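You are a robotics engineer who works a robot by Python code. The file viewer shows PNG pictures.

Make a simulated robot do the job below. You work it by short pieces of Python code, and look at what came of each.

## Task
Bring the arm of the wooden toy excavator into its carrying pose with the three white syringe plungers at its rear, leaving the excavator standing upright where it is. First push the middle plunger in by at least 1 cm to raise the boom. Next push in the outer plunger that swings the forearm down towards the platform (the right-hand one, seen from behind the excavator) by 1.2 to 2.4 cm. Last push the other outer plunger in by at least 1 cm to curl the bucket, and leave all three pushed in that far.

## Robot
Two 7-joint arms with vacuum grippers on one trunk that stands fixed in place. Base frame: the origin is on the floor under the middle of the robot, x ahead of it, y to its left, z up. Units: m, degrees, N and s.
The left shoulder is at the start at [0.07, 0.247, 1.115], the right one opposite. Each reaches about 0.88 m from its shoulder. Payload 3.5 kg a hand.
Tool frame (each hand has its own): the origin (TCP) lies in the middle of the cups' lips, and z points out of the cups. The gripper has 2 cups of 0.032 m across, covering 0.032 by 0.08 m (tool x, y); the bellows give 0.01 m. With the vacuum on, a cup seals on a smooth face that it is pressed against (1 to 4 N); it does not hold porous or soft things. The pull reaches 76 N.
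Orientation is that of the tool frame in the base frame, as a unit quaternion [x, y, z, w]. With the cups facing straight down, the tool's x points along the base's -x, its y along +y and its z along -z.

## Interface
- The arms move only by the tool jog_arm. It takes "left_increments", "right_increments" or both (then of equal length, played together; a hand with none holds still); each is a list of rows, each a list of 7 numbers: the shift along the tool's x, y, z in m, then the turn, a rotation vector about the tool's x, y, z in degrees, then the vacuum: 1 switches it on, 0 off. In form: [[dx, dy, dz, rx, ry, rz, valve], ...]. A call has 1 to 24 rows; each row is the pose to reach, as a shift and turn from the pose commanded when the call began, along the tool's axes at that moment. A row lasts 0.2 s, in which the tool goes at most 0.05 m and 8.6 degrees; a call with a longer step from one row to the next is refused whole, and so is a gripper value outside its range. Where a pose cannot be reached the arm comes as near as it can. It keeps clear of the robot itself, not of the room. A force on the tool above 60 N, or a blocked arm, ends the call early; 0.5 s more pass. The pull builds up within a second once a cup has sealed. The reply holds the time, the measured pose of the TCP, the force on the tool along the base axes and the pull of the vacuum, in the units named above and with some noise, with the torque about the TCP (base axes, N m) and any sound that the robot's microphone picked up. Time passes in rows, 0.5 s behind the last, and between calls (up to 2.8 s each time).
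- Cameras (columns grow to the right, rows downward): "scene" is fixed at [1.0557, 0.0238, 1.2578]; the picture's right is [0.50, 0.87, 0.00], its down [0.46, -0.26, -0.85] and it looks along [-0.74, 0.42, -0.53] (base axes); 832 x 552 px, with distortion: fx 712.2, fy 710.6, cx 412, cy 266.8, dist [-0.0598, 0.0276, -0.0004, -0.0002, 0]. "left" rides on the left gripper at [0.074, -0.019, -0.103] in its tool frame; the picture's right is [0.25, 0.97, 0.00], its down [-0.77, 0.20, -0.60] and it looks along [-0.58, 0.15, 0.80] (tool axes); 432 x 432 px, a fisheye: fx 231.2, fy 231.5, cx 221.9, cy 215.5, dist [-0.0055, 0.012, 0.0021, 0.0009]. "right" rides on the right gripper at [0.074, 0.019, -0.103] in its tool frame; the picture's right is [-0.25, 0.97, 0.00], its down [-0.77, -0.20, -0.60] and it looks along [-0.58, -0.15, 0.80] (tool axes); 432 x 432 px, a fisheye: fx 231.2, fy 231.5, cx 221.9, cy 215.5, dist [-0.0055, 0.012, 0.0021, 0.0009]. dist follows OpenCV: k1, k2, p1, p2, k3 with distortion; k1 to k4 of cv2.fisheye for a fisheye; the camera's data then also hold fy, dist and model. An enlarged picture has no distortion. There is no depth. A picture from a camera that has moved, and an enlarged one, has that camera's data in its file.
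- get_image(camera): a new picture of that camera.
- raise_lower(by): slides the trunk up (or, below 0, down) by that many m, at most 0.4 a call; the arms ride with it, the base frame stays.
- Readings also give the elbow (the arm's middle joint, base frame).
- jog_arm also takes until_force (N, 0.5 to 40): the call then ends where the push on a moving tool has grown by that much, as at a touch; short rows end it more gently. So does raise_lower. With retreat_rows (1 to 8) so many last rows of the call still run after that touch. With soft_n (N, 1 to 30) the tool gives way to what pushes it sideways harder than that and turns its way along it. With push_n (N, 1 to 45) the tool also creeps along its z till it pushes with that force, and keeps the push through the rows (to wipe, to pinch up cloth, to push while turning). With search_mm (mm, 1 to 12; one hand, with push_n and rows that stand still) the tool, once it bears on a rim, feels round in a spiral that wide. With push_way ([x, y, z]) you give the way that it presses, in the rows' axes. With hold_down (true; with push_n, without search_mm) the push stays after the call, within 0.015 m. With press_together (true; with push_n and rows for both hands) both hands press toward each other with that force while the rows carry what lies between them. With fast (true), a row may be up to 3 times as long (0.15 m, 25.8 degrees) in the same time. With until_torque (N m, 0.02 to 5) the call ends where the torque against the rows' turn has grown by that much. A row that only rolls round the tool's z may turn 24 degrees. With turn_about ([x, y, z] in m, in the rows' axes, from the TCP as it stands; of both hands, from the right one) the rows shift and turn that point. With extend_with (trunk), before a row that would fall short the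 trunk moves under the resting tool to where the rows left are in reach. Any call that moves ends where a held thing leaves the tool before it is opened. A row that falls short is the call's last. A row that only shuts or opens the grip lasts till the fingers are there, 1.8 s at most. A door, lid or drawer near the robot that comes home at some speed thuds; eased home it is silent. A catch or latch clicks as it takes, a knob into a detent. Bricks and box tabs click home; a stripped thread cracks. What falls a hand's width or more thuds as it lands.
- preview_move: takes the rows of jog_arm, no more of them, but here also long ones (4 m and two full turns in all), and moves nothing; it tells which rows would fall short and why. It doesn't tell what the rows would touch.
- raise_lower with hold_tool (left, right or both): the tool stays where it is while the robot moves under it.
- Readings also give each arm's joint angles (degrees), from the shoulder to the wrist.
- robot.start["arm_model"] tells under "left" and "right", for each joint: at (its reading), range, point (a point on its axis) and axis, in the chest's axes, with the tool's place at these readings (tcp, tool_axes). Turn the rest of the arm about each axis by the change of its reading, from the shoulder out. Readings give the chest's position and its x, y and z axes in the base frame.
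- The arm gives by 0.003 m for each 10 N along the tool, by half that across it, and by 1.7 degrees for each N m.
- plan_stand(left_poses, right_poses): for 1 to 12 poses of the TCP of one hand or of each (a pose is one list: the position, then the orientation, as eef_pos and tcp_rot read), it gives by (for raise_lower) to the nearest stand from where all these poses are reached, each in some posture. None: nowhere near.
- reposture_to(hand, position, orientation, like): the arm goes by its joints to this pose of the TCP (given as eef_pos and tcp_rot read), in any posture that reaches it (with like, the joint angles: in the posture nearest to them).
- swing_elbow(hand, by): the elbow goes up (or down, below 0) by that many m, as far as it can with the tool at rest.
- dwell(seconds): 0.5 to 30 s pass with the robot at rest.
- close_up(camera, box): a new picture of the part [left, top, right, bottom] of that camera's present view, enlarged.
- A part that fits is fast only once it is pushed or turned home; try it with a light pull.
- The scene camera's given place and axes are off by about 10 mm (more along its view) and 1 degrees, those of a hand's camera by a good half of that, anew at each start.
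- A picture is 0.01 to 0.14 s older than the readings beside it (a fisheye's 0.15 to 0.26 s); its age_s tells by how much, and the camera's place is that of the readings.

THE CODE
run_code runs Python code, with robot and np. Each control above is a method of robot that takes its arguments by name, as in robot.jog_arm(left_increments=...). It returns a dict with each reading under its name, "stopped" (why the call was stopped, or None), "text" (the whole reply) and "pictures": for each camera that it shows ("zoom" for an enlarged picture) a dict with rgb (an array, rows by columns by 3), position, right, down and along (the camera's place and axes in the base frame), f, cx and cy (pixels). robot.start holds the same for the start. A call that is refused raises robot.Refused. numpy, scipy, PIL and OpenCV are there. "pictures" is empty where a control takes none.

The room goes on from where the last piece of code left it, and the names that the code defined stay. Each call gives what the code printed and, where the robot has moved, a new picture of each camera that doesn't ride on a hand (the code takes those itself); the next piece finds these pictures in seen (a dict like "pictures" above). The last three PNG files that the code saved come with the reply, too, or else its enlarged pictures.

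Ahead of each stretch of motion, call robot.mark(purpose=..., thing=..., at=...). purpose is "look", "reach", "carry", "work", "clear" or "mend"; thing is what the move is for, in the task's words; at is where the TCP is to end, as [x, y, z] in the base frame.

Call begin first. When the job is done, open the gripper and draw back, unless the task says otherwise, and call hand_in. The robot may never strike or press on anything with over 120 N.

Request:
begin()

```text
The code runs in /workdir/runs/start0.
clock: 0.0
left_eef_pos: [0.3502, 0.4405, 0.973]
left_tcp_rot: [0.0, 1.0, 0.0, 0.0]
left_ft_force: [-0.2, -0.1, 0.3]
left_ft_torque: [-0.01, 0.0, -0.01]
left_pull: 0.0
left_joint angles: [158.1, 4.2, -40.0, 130.9, -12.5, -29.0, -32.8]
left_elbow: [0.2224, 0.2944, 1.4347]
right_eef_pos: [0.5314, 0.1048, 1.0174]
right_tcp_rot: [0.001, 1.0, 0.0, 0.0]
right_ft_force: [-0.5, 0.5, -0.1]
right_ft_torque: [-0.01, -0.04, 0.02]
right_pull: 0.0
right_joint angles: [126.1, -18.6, 59.9, 62.4, 68.0, -49.3, -8.6]
right_elbow: [0.3449, -0.1045, 1.3007]
trunk travel left (down, up): [-0.611, 0.229]
chest position: [-0.0007, 0.0009, 1.1145]
chest axes: [[1.0, 0.0004, -0.0001], [-0.0004, 1.0, -0.0002], [0.0001, 0.0002, 1.0]]
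at 0 s; pictures: scene
```

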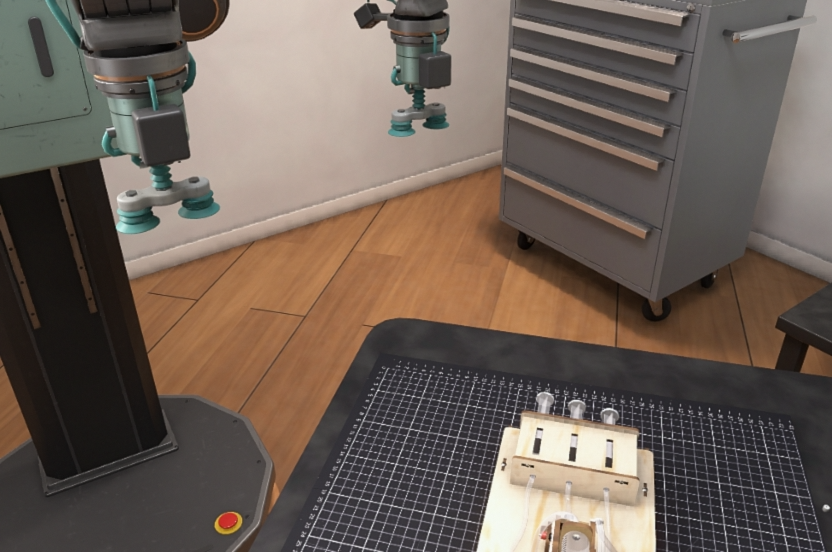

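```python
from PIL import Image
import json
print(robot.start.keys())
print(robot.start['arm_model'])
def sv(p,name,scale=1):
    im=Image.fromarray(p['rgb'].astype('uint8'))
    if scale!=1: im=im.resize((int(im.width*scale),int(im.height*scale)),Image.LANCZOS)
    im.save(name)
z=robot.close_up(camera='scene',box=[460,370,700,552]); z0=z['pictures']['zoom']; sv(z0,'z.png')
print({k:v for k,v in z0.items() if k!='rgb'}, z0['rgb'].shape)
L=robot.get_image(camera='left')['pictures']['left']; sv(L,'l.png',2)
R=robot.get_image(camera='right')['pictures']['right']; sv(R,'r.png',2)
print({k:v for k,v in L.items() if k!='rgb'})
print({k:v for k,v in R.items() if k!='rgb'})
```

```text
dict_keys(['stopped', 'text', 'clock', 'left_eef_pos', 'left_tcp_rot', 'left_ft_force', 'left_ft_torque', 'left_pull', 'left_joint angles', 'left_elbow', 'right_eef_pos', 'right_tcp_rot', 'right_ft_force', 'right_ft_torque', 'right_pull', 'right_joint angles', 'right_elbow', 'trunk travel left (down, up)', 'chest position', 'chest axes', 'pictures', 'arm_model'])
{'left': {'at': [158.07, 4.16, -40.04, 130.88, -12.45, -28.96, -32.84], 'range': [[-66.0, 170.0], [-23.0, 147.0], [-147.0, 147.0], [2.0, 144.0], [-84.0, 84.0], [-115.0, 115.0], [-172.0, 172.0]], 'point': [[0.0698, 0.174, 0.0001], [0.0698, 0.2465, 0.0001], [0.1097, 0.2543, 0.0993], [0.2244, 0.2923, 0.3205], [0.3189, 0.4192, 0.1168], [0.3505, 0.4396, 0.0488], [0.3506, 0.4396, -0.0062]], 'axis': [[0.0, -1.0, -0.0002], [-0.9277, -0.0001, 0.3733], [-0.3723, -0.0724, -0.9253], [-0.6176, 0.7635, 0.1887], [0.7349, 0.4747, 0.4843], [0.5426, -0.84, -0.0001], [-0.0001, -0.0001, 1.0]], 'slides': [False, False, False, False, False, False, False], 'tcp': [0.3506, 0.4396, -0.1412], 'tool_axes': [[-1.0, -0.0004, -0.0001], [-0.0004, 1.0, 0.0001], [0.0001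, 0.0001, -1.0]]}, 'right': {'at': [126.08, -18.63, 59.92, 62.38, 68.0, -49.26, -8.58], 'range': [[-66.0, 170.0], [-23.0, 147.0], [-147.0, 147.0], [2.0, 144.0], [-84.0, 84.0], [-115.0, 115.0], [-172.0, 172.0]], 'point': [[0.0698, -0.1744, 0.0], [0.0698, -0.2469, 0.0], [0.1519, -0.2127, 0.0599], [0.3457, -0.1074, 0.1818], [0.4729, 0.1136, 0.1428], [0.5311, 0.1048, 0.0921], [0.5311, 0.1048, 0.0371]], 'axis': [[0.0, -1.0, -0.0002], [0.589, 0.0002, -0.8081], [0.7658, 0.3193, 0.5582], [-0.639, 0.4749, 0.6051], [-0.6452, 0.0973, -0.7578], [-0.1488, -0.9889, -0.0002], [0.0002, 0.0002, -1.0]], 'slides': [False, False, False, False, False, False, False], 'tcp': [0.5312, 0.1049, -0.0979], 'tool_axes': [[-1.0, -0.0004, -0.0002], [-0.0004, 1.0, 0.0002], [0.0002, 0.0002, -1.0]]}}
{'position': array([1.0557, 0.0238, 1.2578]), 'right': array([0.4987, 0.8668, 0.    ]), 'down': array([ 0.4555, -0.262 , -0.8508]), 'along': array([-0.7375,  0.4243, -0.5255]), 'f': 2091.3, 'cx': -85.2, 'cy': -304.3, 'age_s': 0.026} (550, 832, 3)
{'position': array([0.2779, 0.4204, 1.0764]), 'right': array([-2.536e-01,  9.673e-01, -2.000e-04]), 'down': array([0.7715, 0.2024, 0.6031]), 'along': array([ 0.5834,  0.1529, -0.7977]), 'f': 231.2, 'cx': 221.9, 'cy': 215.5, 'fy': 231.5, 'dist': array([-0.0055,  0.012 ,  0.0021,  0.0009]), 'model': 'fisheye', 'age_s': 0.2}
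{'position': array([0.4568, 0.124 , 1.1191]), 'right': array([ 0.252 ,  0.9678, -0.0012]), 'down': array([ 0.7709, -0.1999,  0.6048]), 'along': array([ 0.5851, -0.1534, -0.7964]), 'f': 231.2, 'cx': 221.9, 'cy': 215.5, 'fy': 231.5, 'dist': array([-0.0055,  0.012 ,  0.0021,  0.0009]), 'model': 'fisheye', 'age_s': 0.202}
at 0 s; pictures: z.png, l.png, r.png
```

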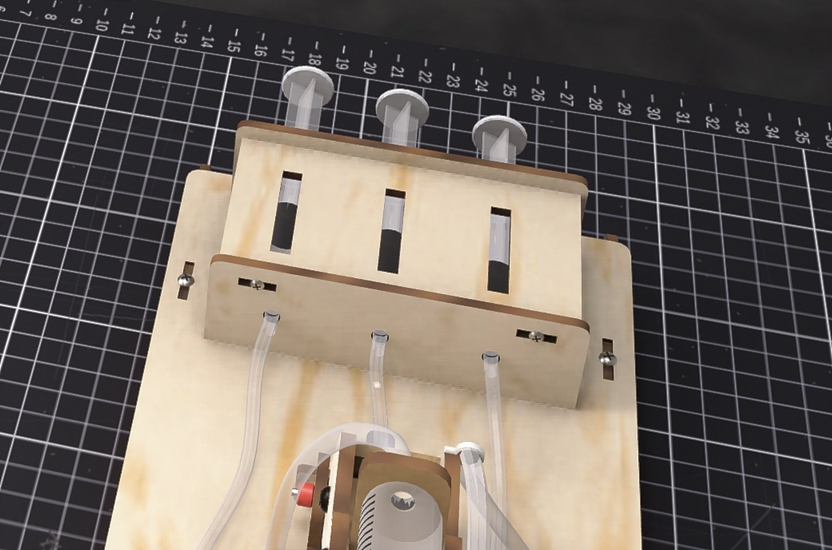

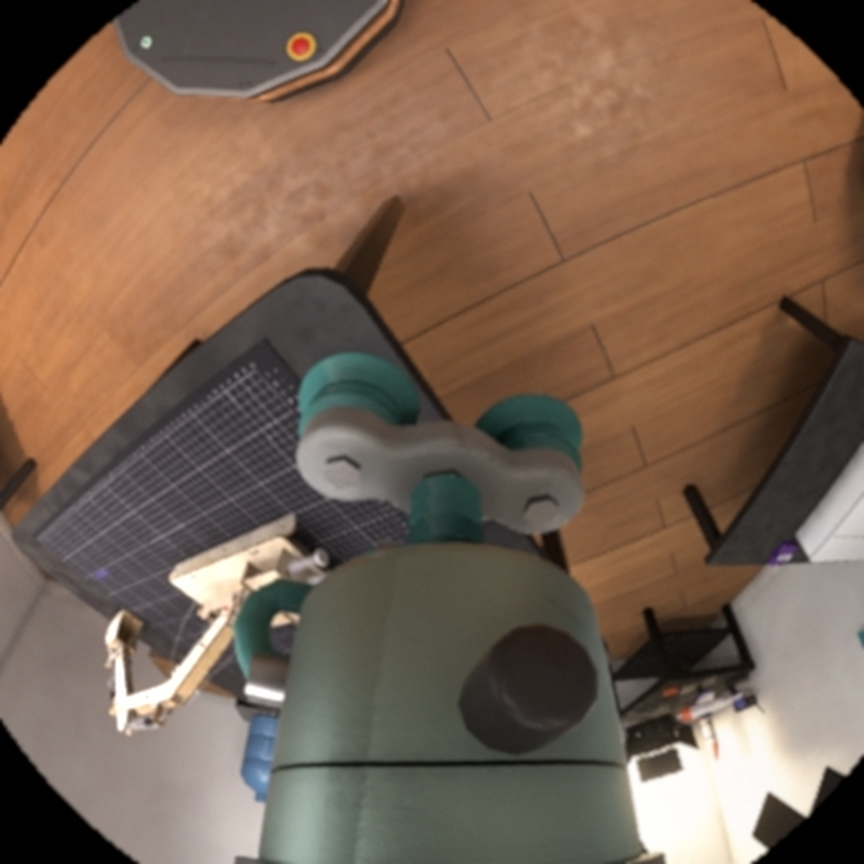

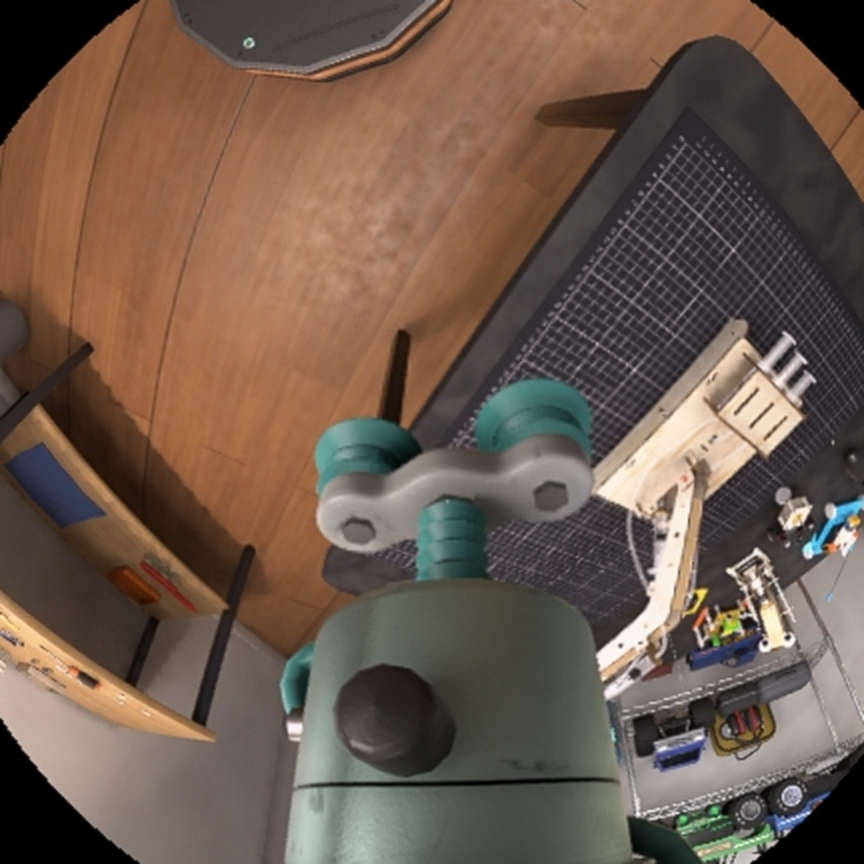

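```python
zr=robot.close_up(camera='right',box=[285,140,425,280])['pictures']['zoom']; sv(zr,'zr.png')
zl=robot.close_up(camera='left',box=[45,235,185,375])['pictures']['zoom']; sv(zl,'zl.png')
zr2=robot.close_up(camera='right',box=[275,210,425,360])['pictures']['zoom']; sv(zr2,'zr2.png')
for p in (zr,zl,zr2): print({k:v for k,v in p.items() if k!='rgb'}, p['rgb'].shape)
```

```text
{'position': array([0.4568, 0.124 , 1.1191]), 'right': array([ 0.252 ,  0.9678, -0.0012]), 'down': array([ 0.7709, -0.1999,  0.6048]), 'along': array([ 0.5851, -0.1534, -0.7964]), 'f': 440.5, 'cx': -123.7, 'cy': 232.0, 'age_s': 0.202} (432, 432, 3)
{'position': array([0.2779, 0.4204, 1.0764]), 'right': array([-2.536e-01,  9.673e-01, -2.000e-04]), 'down': array([0.7715, 0.2024, 0.6031]), 'along': array([ 0.5834,  0.1529, -0.7977]), 'f': 413.2, 'cx': 498.5, 'cy': -26.4, 'age_s': 0.2} (432, 432, 3)
{'position': array([0.4568, 0.124 , 1.1191]), 'right': array([ 0.252 ,  0.9678, -0.0012]), 'down': array([ 0.7709, -0.1999,  0.6048]), 'along': array([ 0.5851, -0.1534, -0.7964]), 'f': 350.7, 'cx': -82.3, 'cy': 38.9, 'age_s': 0.202} (432, 432, 3)
at 0 s; pictures: zr.png, zl.png, zr2.png
```

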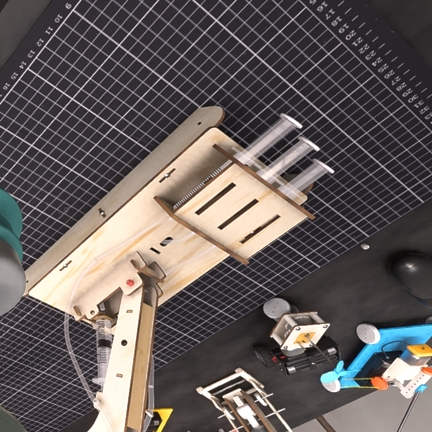

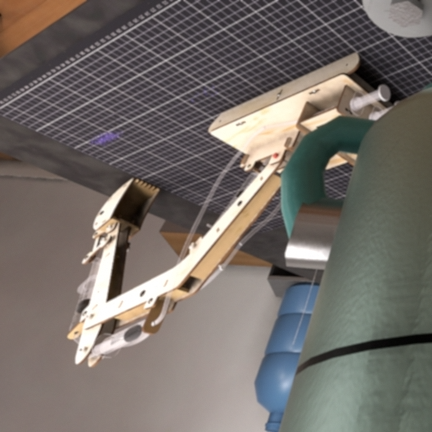

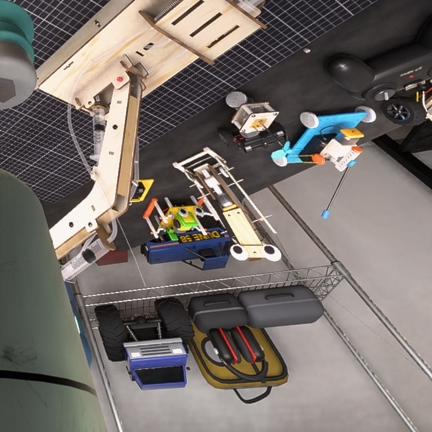

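```python
zr3=robot.close_up(camera='right',box=[345,155,417,230])['pictures']['zoom']; sv(zr3,'zr3.png',2)
zl3=robot.close_up(camera='left',box=[105,245,177,317])['pictures']['zoom']; sv(zl3,'zl3.png',2)
zs3=robot.close_up(camera='scene',box=[505,382,655,482])['pictures']['zoom']; sv(zs3,'zs3.png')
for p in (zr3,zl3,zs3): print({k:v for k,v in p.items() if k!='rgb'}, p['rgb'].shape)
```

```text
{'position': array([0.4568, 0.124 , 1.1191]), 'right': array([ 0.252 ,  0.9678, -0.0012]), 'down': array([ 0.7709, -0.1999,  0.6048]), 'along': array([ 0.5851, -0.1534, -0.7964]), 'f': 765.9, 'cx': -452.8, 'cy': 321.0, 'age_s': 0.202} (432, 432, 3)
{'position': array([0.2779, 0.4204, 1.0764]), 'right': array([-2.536e-01,  9.673e-01, -2.000e-04]), 'down': array([0.7715, 0.2024, 0.6031]), 'along': array([ 0.5834,  0.1529, -0.7977]), 'f': 1080.4, 'cx': 645.4, 'cy': -134.2, 'age_s': 0.2} (432, 432, 3)
{'position': array([1.0557, 0.0238, 1.2578]), 'right': array([0.4987, 0.8668, 0.    ]), 'down': array([ 0.4555, -0.262 , -0.8508]), 'along': array([-0.7375,  0.4243, -0.5255]), 'f': 3821.8, 'cx': -494.3, 'cy': -621.5, 'age_s': 0.026} (550, 832, 3)
at 0 s; pictures: zr3.png, zl3.png, zs3.png
```

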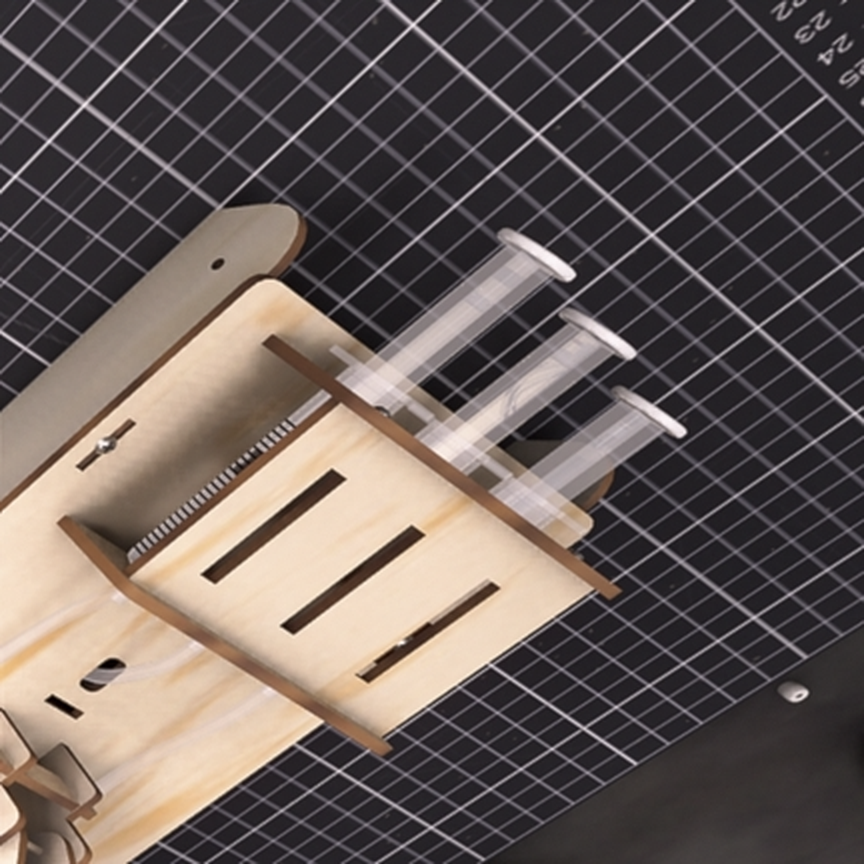

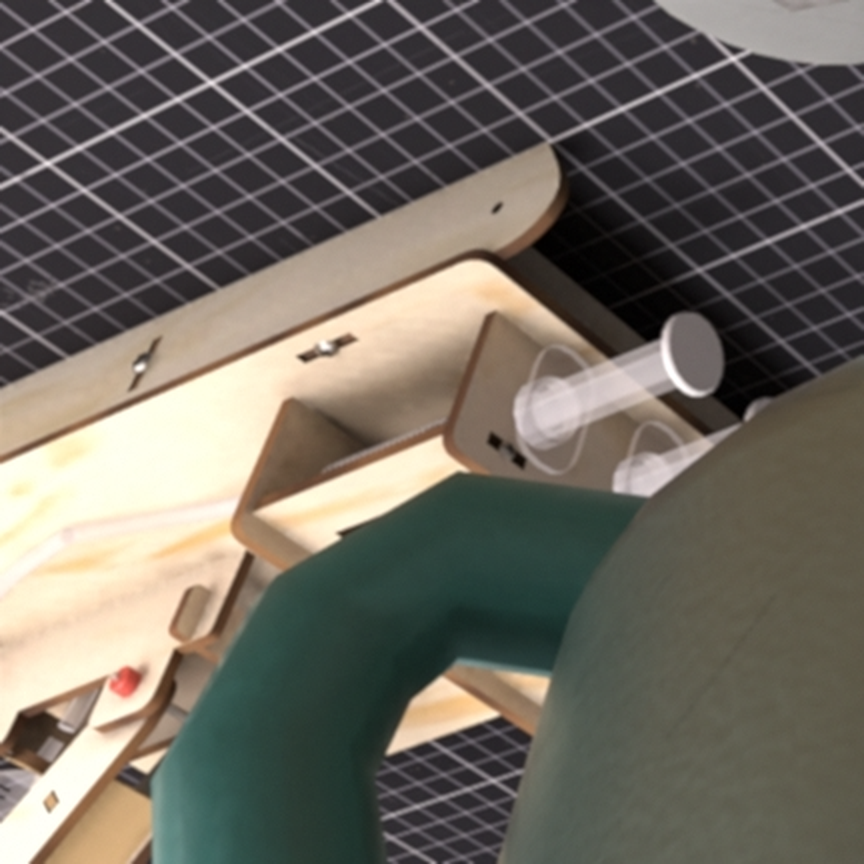

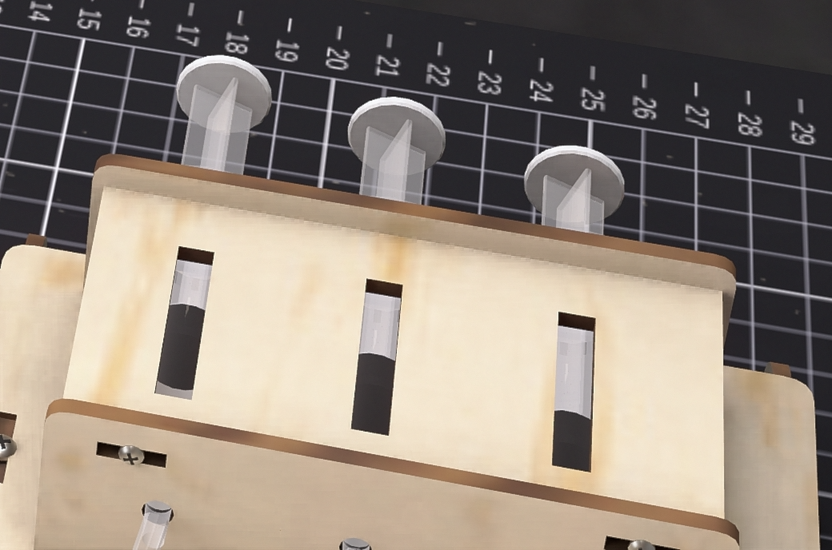

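```python
def ray(p,u,v,s=1):
    u=(u+0.5)/s-0.5; v=(v+0.5)/s-0.5
    d=p['along']+p['right']*(u-p['cx'])/p['f']+p['down']*(v-p['cy'])/p['f']
    return np.array(p['position']),d/np.linalg.norm(d)
def tri(*rs):
    A=np.zeros((3,3));b=np.zeros(3)
    for o,d in rs:
        M=np.eye(3)-np.outer(d,d);A+=M;b+=M@o
    x=np.linalg.solve(A,b)
    return x,[round(1000*np.linalg.norm(np.cross(x-o,d)),1) for o,d in rs]
def proj(p,x,s=1):
    d=np.array(x)-p['position']; z=d@p['along']
    return ((p['cx']+p['f']*(d@p['right'])/z+0.5)*s-0.5,(p['cy']+p['f']*(d@p['down'])/z+0.5)*s-0.5)
np.set_printoptions(precision=4,suppress=True)
print('P1',tri(ray(zs3,224,94),ray(zr3,537,255,2),ray(zl3,693,354,2)))
print('P1',tri(ray(zs3,224,94),ray(zr3,537,255,2)))
print('P1',tri(ray(zl3,693,354,2),ray(zr3,537,255,2)))
print('P2',tri(ray(zs3,397,136),ray(zr3,598,333,2)))
print('P3',tri(ray(zs3,574,185),ray(zr3,649,411,2)))
print('screw',tri(ray(z0,186,281),ray(zr3,106,444,2),ray(zl3,327,348,2)))
print('hole',tri(ray(zr3,217,264,2),ray(zl3,497,208,2)))
print('red',tri(ray(z0,305,494),ray(zr,130,283),ray(zl3,124,681,2)))
print('slot1 rear',tri(ray(zs3,197,249),ray(zr3,340,474,2)))
print('slot1 front',tri(ray(zs3,173,397),ray(zr3,207,579,2)))
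print('slot2 rear',tri(ray(zs3,385,281),ray(zr3,420,531,2)))
print('slot2 front',tri(ray(zs3,370,433),ray(zr3,287,630,2)))
print('slot3 rear',tri(ray(zs3,577,315),ray(zr3,494,584,2)))
print('slot3 front',tri(ray(zs3,571,469),ray(zr3,361,680,2)))
```

```text
P1 (array([0.6726, 0.3954, 0.793 ]), [np.float64(5.1), np.float64(5.0), np.float64(1.8)])
P1 (array([0.6719, 0.3972, 0.7904]), [np.float64(4.8), np.float64(4.8)])
P1 (array([0.6673, 0.3954, 0.7994]), [np.float64(0.5), np.float64(0.5)])
P2 (array([0.6961, 0.4162, 0.791 ]), [np.float64(4.6), np.float64(4.6)])
P3 (array([0.7214, 0.4341, 0.7916]), [np.float64(4.5), np.float64(4.5)])
screw (array([0.7108, 0.3178, 0.7792]), [np.float64(3.5), np.float64(4.6), np.float64(2.4)])
hole (array([0.6706, 0.3474, 0.7687]), [np.float64(0.6), np.float64(0.6)])
red (array([0.8059, 0.2823, 0.8099]), [np.float64(2.5), np.float64(3.6), np.float64(2.1)])
slot1 rear (array([0.7114, 0.3573, 0.8048]), [np.float64(4.1), np.float64(4.1)])
slot1 front (array([0.736 , 0.3325, 0.8052]), [np.float64(3.6), np.float64(3.6)])
slot2 rear (array([0.733 , 0.3789, 0.8055]), [np.float64(4.1), np.float64(4.1)])
slot2 front (array([0.7574, 0.3543, 0.8057]), [np.float64(3.7), np.float64(3.7)])
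slot3 rear (array([0.7545, 0.4004, 0.8058]), [np.float64(4.0), np.float64(4.0)])
slot3 front (array([0.779 , 0.3756, 0.8065]), [np.float64(3.6), np.float64(3.6)])
at 0 s; pictures: none, as the robot has not moved
```

```python
gR=robot.close_up(camera='scene',box=[0,0,362,240])['pictures']['zoom']; sv(gR,'gR.png')
gL=robot.close_up(camera='scene',box=[300,0,526,150])['pictures']['zoom']; sv(gL,'gL.png')
gR2=robot.close_up(camera='scene',box=[95,150,235,243])['pictures']['zoom']; sv(gR2,'gR2.png')
for p in (gR,gL,gR2): print({k:v for k,v in p.items() if k!='rgb'}, p['rgb'].shape)
for s in (1,-1):
    print(proj(gR2,np.array(robot.start['right_eef_pos'])+[0,s*0.024,0]), proj(gL,np.array(robot.start['left_eef_pos'])+[0,s*0.024,0]))
```

```text
{'position': array([1.0557, 0.0238, 1.2578]), 'right': array([0.4987, 0.8668, 0.    ]), 'down': array([ 0.4555, -0.262 , -0.8508]), 'along': array([-0.7375,  0.4243, -0.5255]), 'f': 1590.5, 'cx': 942.2, 'cy': 610.4, 'age_s': 0.026} (550, 832, 3)
{'position': array([1.0557, 0.0238, 1.2578]), 'right': array([0.4987, 0.8668, 0.    ]), 'down': array([ 0.4555, -0.262 , -0.8508]), 'along': array([-0.7375,  0.4243, -0.5255]), 'f': 2569.4, 'cx': 412.1, 'cy': 973.3, 'age_s': 0.026} (550, 832, 3)
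{'position': array([1.0557, 0.0238, 1.2578]), 'right': array([0.4987, 0.8668, 0.    ]), 'down': array([ 0.4555, -0.262 , -0.8508]), 'along': array([-0.7375,  0.4243, -0.5255]), 'f': 4137.8, 'cx': 1864.1, 'cy': 688.6, 'age_s': 0.026} (550, 832, 3)
(np.float64(599.0968147455767), np.float64(229.98731707185766)) (np.float64(502.5458793845196), np.float64(390.1019045258316))
(np.float64(230.6540032266255), np.float64(309.4693581885092)) (np.float64(376.9631339921004), np.float64(414.52856266272727))
at 0 s; pictures: gR.png, gL.png, gR2.png
```

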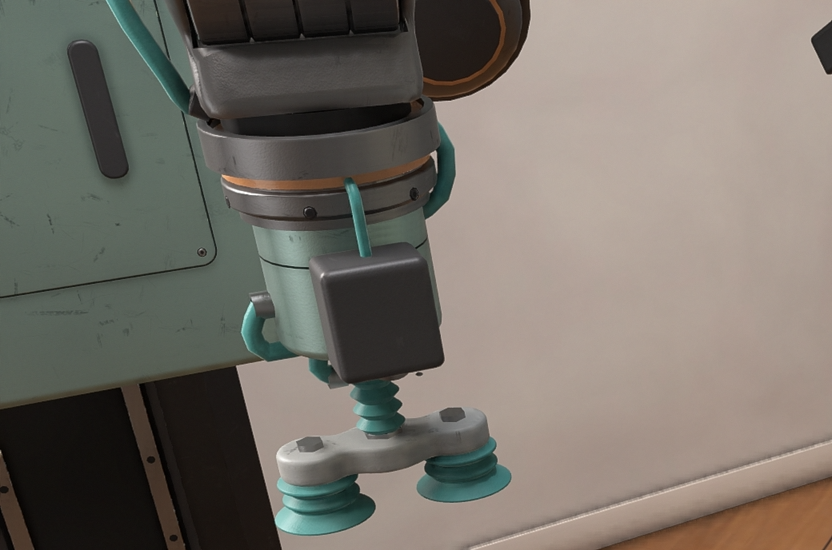

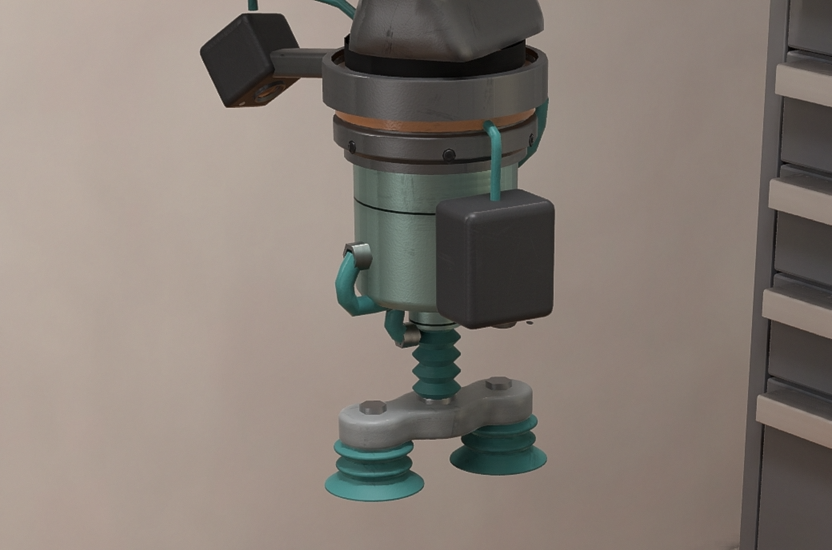

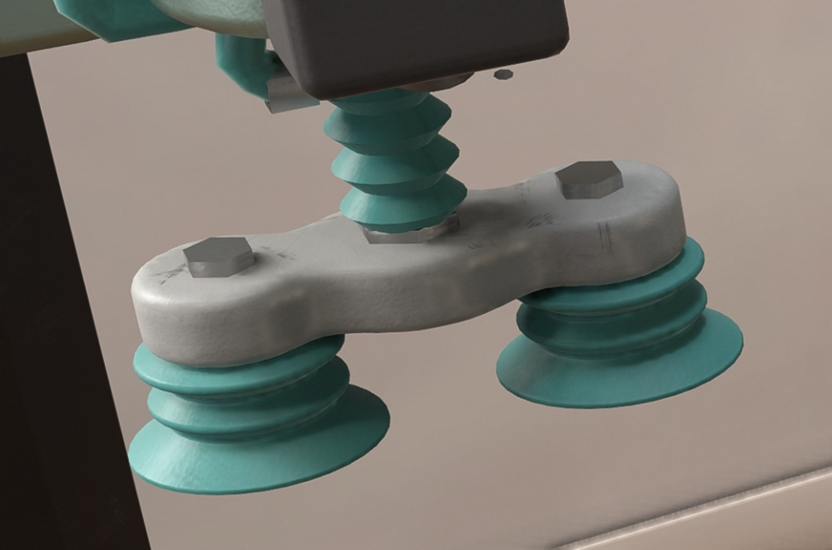

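```python
from scipy.spatial.transform import Rotation as Ro
from scipy.optimize import least_squares
import cv2
def adj(p,c):
    q=dict(p); Rm=Ro.from_rotvec(c[3:6]).as_matrix()
    q['position']=np.array(p['position'])+c[:3]
    for k in('right','down','along'): q[k]=Rm@p[k]
    return q
pR=np.array(robot.start['right_eef_pos']);pL=np.array(robot.start['left_eef_pos'])
known=[(gR2,(259,438),pR+[0,-.024,0]),(gR2,(620,356),pR+[0,.024,0]),(gL,(374,484),pL+[0,-.024,0]),(gL,(498,458),pL+[0,.024,0])]
S,Rr,Ll=0,1,2
pts={'P1':[(S,zs3,224,94,1),(Rr,zr3,537,255,2),(Ll,zl3,693,354,2)],
'P2':[(S,zs3,397,136,1),(Rr,zr3,598,333,2)],
'P3':[(S,zs3,574,185,1),(Rr,zr3,649,411,2)],
'screw':[(S,z0,186,281,1),(Rr,zr3,106,444,2),(Ll,zl3,327,348,2)],
'hole':[(Rr,zr3,217,264,2),(Ll,zl3,497,208,2)],
'red':[(S,z0,305,494,1),(Rr,zr,130,283,1),(Ll,zl3,124,681,2)],
's1r':[(S,zs3,197,249,1),(Rr,zr3,340,474,2)],'s1f':[(S,zs3,173,397,1),(Rr,zr3,207,579,2)],
's2r':[(S,zs3,385,281,1),(Rr,zr3,420,531,2)],'s2f':[(S,zs3,370,433,1),(Rr,zr3,287,630,2)],
's3r':[(S,zs3,577,315,1),(Rr,zr3,494,584,2)],'s3f':[(S,zs3,571,469,1),(Rr,zr3,361,680,2)]}
names=list(pts)
X0=np.array([tri(*[ray(p,u,v,s) for c,p,u,v,s in pts[n]])[0] for n in names])
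def res(x):
    C=x[:18].reshape(3,6);X=x[18:].reshape(-1,3);r=[]
    for i,sg in enumerate((1,.55,.55)):
        r+=list(C[i,:3]/(0.008*sg))+list(C[i,3:]/(np.radians(.8)*sg))
    for p,uv,Xk in known:
        r+=list((np.array(proj(adj(p,C[0]),Xk))-uv)/p['f']/0.0012)
    for n,Xn in zip(names,X):
        for c,p,u,v,s in pts[n]:
            r+=list((np.array(proj(adj(p,C[c]),Xn,s))-(u,v))/s/p['f']/0.001)
    return np.array(r)
sol=least_squares(res,np.r_[np.zeros(18),X0.ravel()],x_scale=0.01)
C=sol.x[:18].reshape(3,6);X=dict(zip(names,sol.x[18:].reshape(-1,3)))
print(sol.cost,C[:,:3],np.degrees(C[:,3:]));
for n in names: print(n,X[n])
ms=robot.close_up(camera='scene',box=[280,310,640,552])['pictures']['zoom']
ms2=robot.close_up(camera='scene',box=[540,358,832,552])['pictures']['zoom']
mr=robot.close_up(camera='right',box=[285,45,405,165])['pictures']['zoom']
ml=robot.close_up(camera='left',box=[60,165,170,275])['pictures']['zoom']
sv(ms,'ms.png',1.5);sv(mr,'mr.png',2);sv(ml,'ml.png',2)
```

```text
2.4440077855462974 [[ 0.0021 -0.0038  0.007 ]
 [-0.0018 -0.0009  0.0019]
 [ 0.0008 -0.0002  0.0001]] [[ 0.2538  1.1346 -0.3607]
 [ 0.1426  0.0391  0.0291]
 [ 0.0354 -0.0619  0.1167]]
P1 [0.6657 0.396  0.8016]
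P2 [0.6899 0.415  0.8016]
P3 [0.7153 0.4331 0.8015]
screw [0.7032 0.319  0.7874]
hole [0.6693 0.3483 0.7705]
red [0.7986 0.2838 0.8159]
s1r [0.7047 0.3563 0.815 ]
s1f [0.7289 0.3317 0.8149]
s2r [0.7264 0.3781 0.8152]
s2f [0.7506 0.3537 0.8149]
s3r [0.7482 0.3998 0.8149]
s3f [0.7725 0.3751 0.8151]
at 0 s; pictures: ms.png, mr.png, ml.png
```

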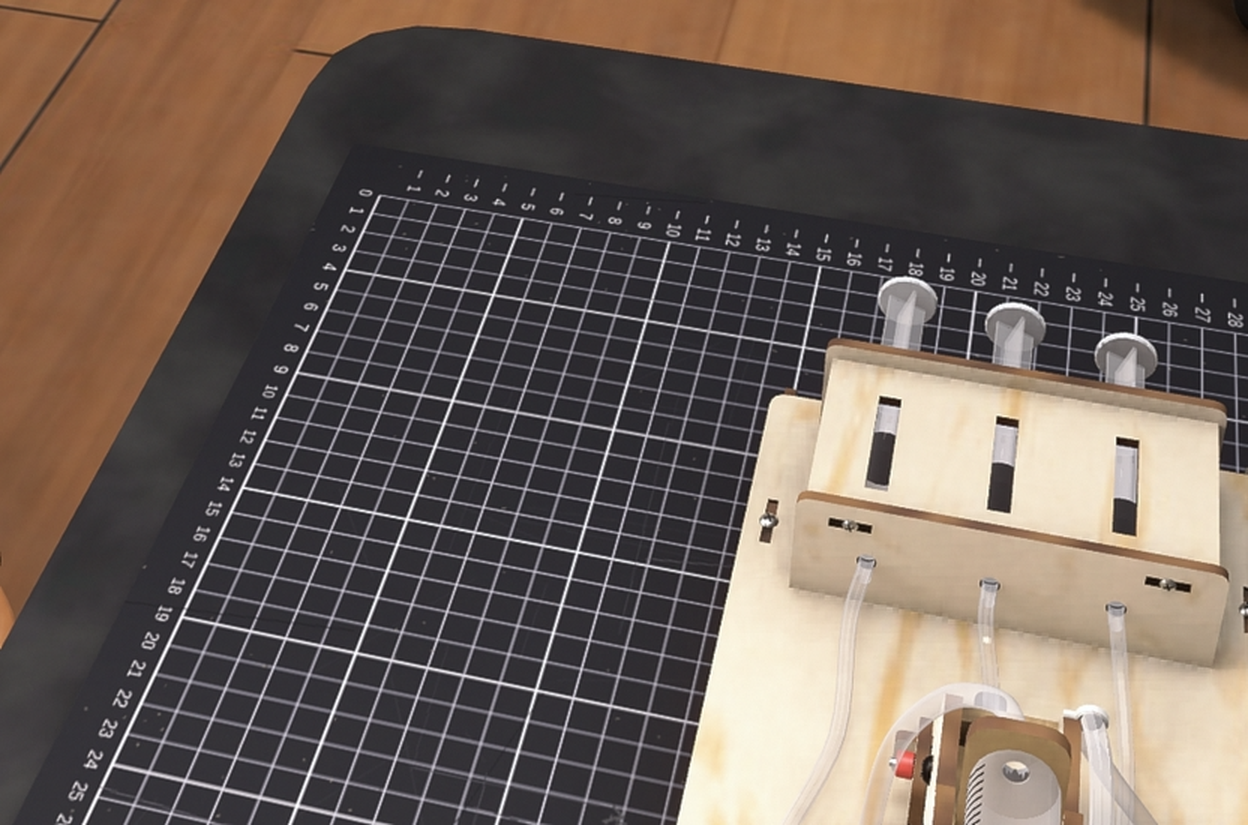

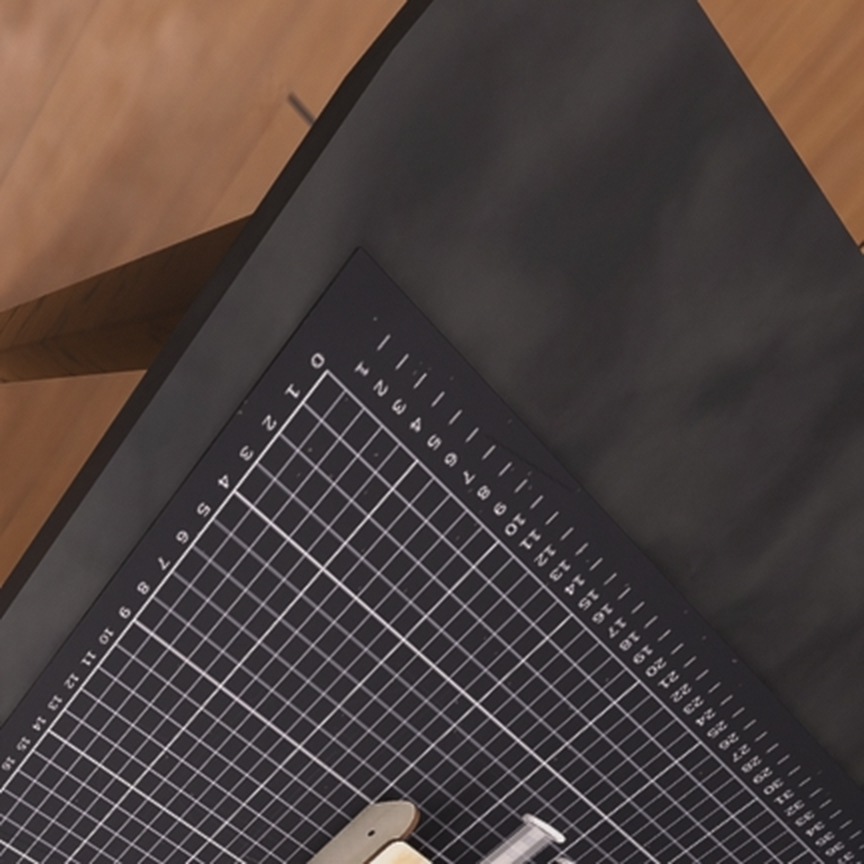

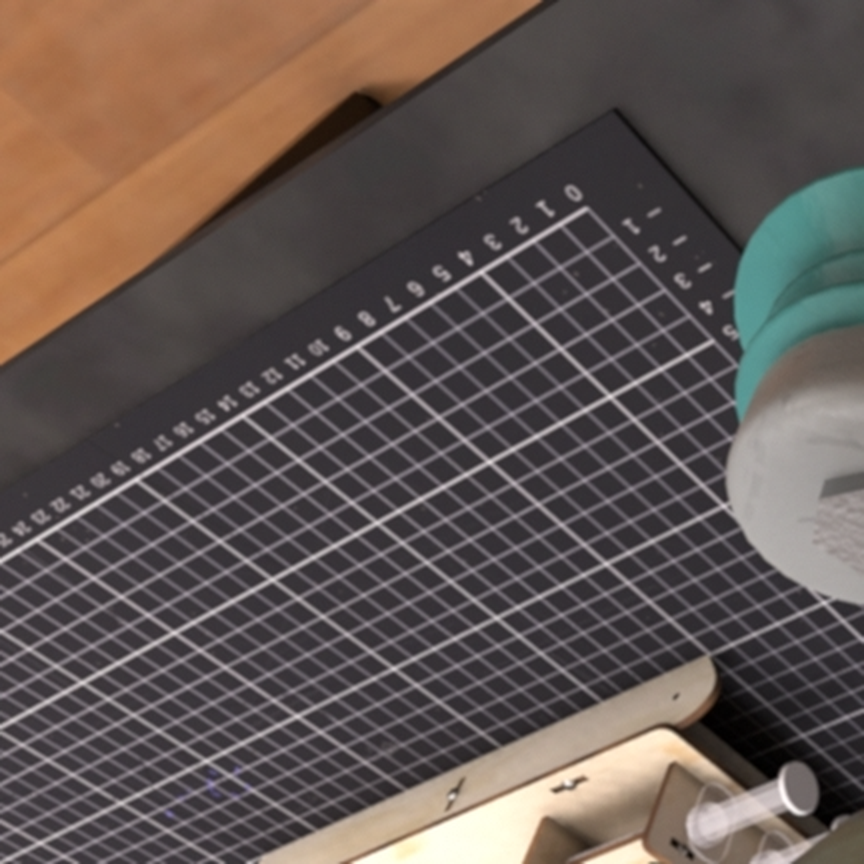

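```python
# grid (a: along top ruler, b: along the side ruler)
grid=[(S,ms,1.5,[((0,0),(379,195)),((5,0),(521,218)),((10,0),(668,242)),((15,0),(820,267)),((0,4),(346,270)),((0,9),(298,373)),((0,14),(244,488)),((0,19),(183,617)),((0,24),(113,765)),((5,4),(494,295)),((10,4),(648,321)),((5,9),(455,401)),((10,9),(619,429)),((5,14),(411,519)),((10,14),(585,551)),((5,19),(359,653)),((10,19),(545,690))]),
(Rr,mr,2,[((0,0),(327,371)),((5,0),(417,461)),((10,0),(497,542)),((0,4),(235,492)),((0,9),(136,621)),((0,14),(50,732)),((5,4),(326,571)),((10,4),(409,643)),((5,9),(228,688)),((15,4),(483,707)),((20,0),(638,682))]),
(Ll,ml,2,[((0,0),(587,209)),((5,0),(713,342)),((0,4),(484,272)),((0,9),(359,348)),((0,14),(245,417)),((0,19),(139,481)),((0,24),(39,541)),((5,4),(612,397)),((5,9),(491,464)),((5,14),(380,523)),((5,19),(274,580)),((10,9),(607,565)),((10,14),(498,617))])]
def gp(m,a,b):
    ea=np.array([np.cos(m[3]),np.sin(m[3]),0]); eb=np.array([np.sin(m[3]),-np.cos(m[3]),0])
    return m[:3]+ea*a*m[4]+eb*b*m[5]
def res2(x):
    m=x[-6:]; r=list(res(x[:-6])); C=x[:18].reshape(3,6)
    for c,p,s,l in grid:
        q=adj(p,C[c])
        for (a,b),uv in l: r+=list((np.array(proj(q,gp(m,a,b),s))-uv)/s/p['f']/0.001)
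    return np.array(r)
sol2=least_squares(res2,np.r_[sol.x,0.46,0.33,0.755,np.radians(45),0.01,0.01],x_scale=0.01)
C=sol2.x[:18].reshape(3,6);X=dict(zip(names,sol2.x[18:-6].reshape(-1,3)));m=sol2.x[-6:]
print(sol2.cost,C[:,:3],np.degrees(C[:,3:]),m,np.degrees(m[3]),m[4:]*1000)
for n in names: print(n,X[n])
cov=np.linalg.inv(sol2.jac.T@sol2.jac); print(np.sqrt(np.diag(cov))[18:24],np.sqrt(np.diag(cov))[-6:])
print(np.round(sol2.fun[-82:],1))
```

```text
80.08482672201394 [[ 0.0011 -0.0052  0.0022]
 [-0.0042 -0.0049 -0.0034]
 [ 0.0022 -0.0017  0.0006]] [[ 0.2652  1.5139 -0.5488]
 [ 0.9588  0.2205 -0.1151]
 [ 0.2162  0.4467  0.1864]] [0.4905 0.3138 0.7548 0.7855 0.01   0.0099] 45.00644105680516 [10.0171  9.9167]
P1 [0.6629 0.3959 0.7996]
P2 [0.6873 0.4149 0.7997]
P3 [0.7128 0.433  0.7997]
screw [0.7    0.319  0.7848]
hole [0.6661 0.3483 0.7685]
red [0.7955 0.2836 0.8122]
s1r [0.7018 0.3559 0.8124]
s1f [0.7259 0.3313 0.812 ]
s2r [0.7237 0.3777 0.8127]
s2f [0.7478 0.3532 0.8121]
s3r [0.7456 0.3994 0.8125]
s3f [0.7698 0.3746 0.8124]
[0.002  0.0021 0.0022 0.002  0.0023 0.0023] [0.0025 0.0015 0.0023 0.0036 0.0001 0.0001]
[-0.4  0.3  0.5  0.1  1.  -0.2  1.2 -0.7 -0.9  0.1 -0.6 -0.1 -0.1 -0.1
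  0.5  0.1  1.5 -0.2 -0.1 -0.1  0.  -0.3 -0.2 -0.2 -0.8 -0.  -0.3 -0.
 -1.   0.1  0.7 -0.1 -0.7 -0.2  1.   1.5  1.5  1.2  3.2  1.   0.8 -0.1
  0.6 -0.1  1.7 -0.8 -1.4 -1.  -4.  -2.3 -5.4 -0.6 -4.4 -1.5  3.1  0.9
  0.2 -0.4  0.8 -0.1 -1.7  0.4 -0.3 -0.6 -0.4 -0.5 -0.5 -0.2  0.3 -0.3
 -0.3  0.6  0.4 -0.5 -0.1  1.   1.1  1.   1.4  0.5  1.3  2.2]
at 0 s; pictures: none, as the robot has not moved
```

```python
def projN(p,Xs):
    d=Xs-p['position']; z=d@p['along']
    return np.stack([p['cx']+p['f']*(d@p['right'])/z,p['cy']+p['f']*(d@p['down'])/z],-1)
def refine(q,m,a,b):
    t=np.linspace(-0.8,0.8,65); A,B=np.meshgrid(a+t,b+t)
    ea=np.array([np.cos(m[3]),np.sin(m[3]),0]); eb=np.array([np.sin(m[3]),-np.cos(m[3]),0])
    Xs=m[:3]+A[...,None]*ea*m[4]+B[...,None]*eb*m[5]
    uv=projN(q,Xs).astype('float32'); h,w=q['rgb'].shape[:2]
    if uv.min()<1 or uv[...,0].max()>w-2 or uv[...,1].max()>h-2: return None
    rgb=cv2.remap(q['rgb'].astype('float32'),uv[...,0],uv[...,1],cv2.INTER_CUBIC); g=rgb.mean(2)
    if np.abs(rgb[...,0]-rgb[...,2]).max()>22 or np.abs(rgb[...,0]-rgb[...,1]).max()>22 or np.median(g)>95 or np.percentile(g,5)<18: return None
    out=[]
    for pr in (np.median(g,0),np.median(g,1)):
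        k=np.argmax(pr[18:47])+18; base=np.percentile(pr,30)
        if pr[k]-base<50: return None
        ww=np.clip(pr[k-8:k+9]-(base+pr[k])/2,0,None); out.append((ww*t[k-8:k+9]).sum()/ww.sum())
    return projN(q,gp(m,a+out[0],b+out[1]))
for it in range(2):
    grid=[]
    for c,p in ((S,ms),(S,ms2),(Rr,mr),(Rr,zr),(Rr,zr3),(Ll,ml),(Ll,zl3)):
        l=[]
        for a in range(5,36,5):
            for b in range(4,40,5):
                uv=refine(adj(p,C[c]),m,a,b)
                if uv is not None: l.append(((a,b),uv))
        grid.append((c,p,1,l))
    print([len(g[3]) for g in grid])
    sol2=least_squares(res2,sol2.x,x_scale=0.01,loss='soft_l1',f_scale=1.5)
    C=sol2.x[:18].reshape(3,6);X=dict(zip(names,sol2.x[18:-6].reshape(-1,3)));m=sol2.x[-6:]
print(sol2.cost,C[:,:3],np.degrees(C[:,3:]),m,np.degrees(m[3]),m[4:]*1000)
for n in names: print(n,X[n])
print(np.round(sol2.fun,1))
```

```text
[8, 6, 8, 15, 5, 12, 2]
[8, 6, 8, 18, 6, 13, 3]
5.530605249652315 [[ 0.0059 -0.0022  0.0065]
 [-0.0045 -0.0004 -0.0014]
 [ 0.0025 -0.0015  0.0001]] [[ 0.0717  1.3492 -0.2265]
 [ 0.2983 -0.2134 -0.1755]
 [ 0.2553  0.2176  0.203 ]] [0.4924 0.314  0.7545 0.7833 0.01   0.01  ] 44.87854923240755 [9.9756 9.9743]
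P1 [0.6653 0.3965 0.8   ]
P2 [0.6898 0.4157 0.7999]
P3 [0.7153 0.4338 0.7999]
screw [0.7029 0.3196 0.7854]
hole [0.6688 0.3489 0.7689]
red [0.7989 0.2845 0.8133]
s1r [0.7045 0.3571 0.813 ]
s1f [0.7288 0.3325 0.8128]
s2r [0.7265 0.3789 0.8132]
s2f [0.7508 0.3545 0.8128]
s3r [0.7484 0.4005 0.8131]
s3f [0.7728 0.3759 0.8132]
[ 0.7 -0.3  0.8  0.1  1.7 -0.3 -1.  -0.1 -0.3  0.7 -0.5 -0.4  0.6 -0.3
  0.   0.6  0.5  0.5 -0.   0.1 -0.1 -0.1  0.1 -0.  -0.   0.1  0.2 -0.3
 -0.2 -0.1  0.1  0.1  0.1 -0.1 -0.1 -0.   0.1 -0.2 -0.1 -0.  -0.  -0.4
 -0.2  0.3  0.3 -0.1  0.   0.  -0.  -0.1 -0.   0.1 -0.2 -0.6  0.1  0.9
  0.1 -0.1 -0.  -0.  -0.   0.   0.   0.   0.2 -0.2 -0.1 -0.   0.2 -0.2
 -0.1 -0.   0.  -0.1 -0.  -0.   0.  -0.  -0.  -0.  -0.  -0.1  0.  -0.
  0.   0.1 -0.   0.3  0.  -0.1  0.  -0.  -0.   0.1  0.   0.3 -0.   0.1
 -0.1  0.1 -0.1  0.2 -0.1  0.1 -0.2  0.1 -0.2  0.2 -0.1 -0.   0.1 -0.1
  0.   0.1  0.1  0.1  0.3  0.   0.2  0.2  0.2  0.2  0.1  0.2  0.1 -0.2
 -0.  -0.1 -0.2  0.1 -0.  -0.   0.1 -0.2  0.1 -0.  -0.2  0.1  0.   0.2
  0.1  0.   0.1  0.1  0.1  0.2  0.1  0.1  0.2  0.2  0.1  0.1  0.1  0.1
  0.2  0.1  0.2  0.1  0.1  0.2 -0.1 -0.5 -0.2 -0.1 -0.3 -0.1 -0.3 -0.1
  0.  -0.3 -0.2 -0.1 -0.2  0.2 -0.   0.1  0.   0.   0.  -0.   0.1 -0.1
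  0.1 -0.1 -0.1 -0.  -0.1 -0.1 -0.  -0.1 -0.  -0.2  0.  -0.1 -0.  -0.1
 -0.3 -0.   0.1 -0.1 -0.  -0.   0.  -0.1]
at 0 s; pictures: none, as the robot has not moved
```

```python
fd=sum(X['s%df'%i]-X['s%dr'%i] for i in (1,2,3)); fd[2]=0; fd/=np.linalg.norm(fd)
lat=X['s3r']-X['s1r']+X['s3f']-X['s1f']; print(np.degrees(np.arctan2(fd[1],fd[0])),np.degrees(np.arctan2(lat[1],lat[0]))-90)
up=np.array([0,0,1.]); lf=np.cross(up,fd)
O=X['P2'].copy()
def E(x): d=np.array(x)-O; return np.round(1000*np.array([d@fd,d@lf,d[2]]),1)
def onz(r,z): o,d=r; return o+d*(z-o[2])/d[2]
def onlat(r,l): o,d=r; return o+d*((O+lf*l-o)@lf)/(d@lf)
for n in names: print(n,E(X[n]))
q=adj(zr3,C[1])
print('flange1',E(onz(ray(q,381,384,2),0.8)),'flange2',E(onz(ray(q,466,448,2),0.8)),'flange3',E(onz(ray(q,540,503,2),0.8)))
print('head1 ends',E(onz(ray(q,499,232,2),0.8)),E(onz(ray(q,575,278,2),0.8)))
print('rear plate top',E(onz(ray(q,450,470,2),0.817)))
ql=adj(zl,C[2])
for n,uv,l in (('track front',(209,129),-.06),('track rear',(358,60),-.06),('bucket teeth',(146,184),0),('elbow',(88,320),-.01),('top',(80,362),-.01)): print(n,E(onlat(ray(ql,*uv),l)))
Rt=np.column_stack([np.cross(-up,fd),-up,fd]); qt=Ro.from_matrix(Rt).as_quat(); print(Rt,qt)
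def W(f,l,z=0.024): return O+fd*f+lf*l+up*z
poses=[list(W(f,l))+list(qt) for f,l in((-.03,0),(.02,0),(-.02,-.031),(.018,-.031),(-.015,.031),(.025,.031))]
print(robot.plan_stand(left_poses=poses)['text'])
def row(p0,R0,p,Rm,v=0): return [float(a) for a in list(R0.T@(p-p0))+list(np.degrees(Ro.from_matrix(R0.T@Rm).as_rotvec()))]+[v]
R0=Ro.from_quat(robot.start['left_tcp_rot']).as_matrix()
def approach(p0,R0,p3,n=18):
    p1=p0+np.array([.10,.03,-.01]); p2=p3-fd*.09+up*.01; rv=Ro.from_matrix(R0.T@Rt).as_rotvec(); out=[]
    for i in range(1,n+1):
        t=i/n; s=t*t*(3-2*t); tr=min(1,t/0.85); sr=0.5*tr+0.5*tr*tr*(3-2*tr)
        out.append(((1-s)**3*p0+3*(1-s)**2*s*p1+3*(1-s)*s*s*p2+s**3*p3,R0@Ro.from_rotvec(rv*sr).as_matrix()))
    return out
path=approach(pL,R0,W(-.025,0))
rows=[row(pL,R0,p,Rm) for p,Rm in path]
pv=robot.preview_move(left_increments=rows+[row(pL,R0,np.array(p[:3]),Rt) for p in poses[1:]]); print(pv['text'])
```

```text
-45.25011290597658 -45.3006422263407
P1 [ -3.6 -30.9   0.1]
P2 [0. 0. 0.]
P3 [ 5.1 30.9 -0. ]
screw [ 77.4 -58.4 -14.5]
hole [ 32.7 -62.  -31. ]
red [169.9 -14.9  13.4]
s1r [ 52.  -30.8  13.1]
s1f [ 86.6 -30.9  12.9]
s2r [51.9  0.1 13.3]
s2f [86.4  0.2 12.9]
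s3r [52.  30.9 13.1]
s3f [86.7 30.9 13.3]
flange1 [ 32.8 -30.5   0.1] flange2 [32.8  3.3  0.1] flange3 [32.7 34.1  0.1]
head1 ends [ -2.4 -43.2   0.1] [ -4.8 -18.1   0.1]
rear plate top [ 38.4 -14.5  17.1]
track front [263.6 -60.  -26.7]
track rear [ 18.5 -60.  -32.9]
bucket teeth [502.7  -0.  -41.8]
elbow [392.8 -10.  139.1]
top [354.8 -10.  176.9]
[[-0.7102 -0.      0.704 ]
 [-0.704  -0.     -0.7102]
 [ 0.     -1.      0.    ]] [-0.2692  0.6539 -0.6539  0.2692]
by: -0.3
every row is in reach
at 0 s; pictures: scene
```

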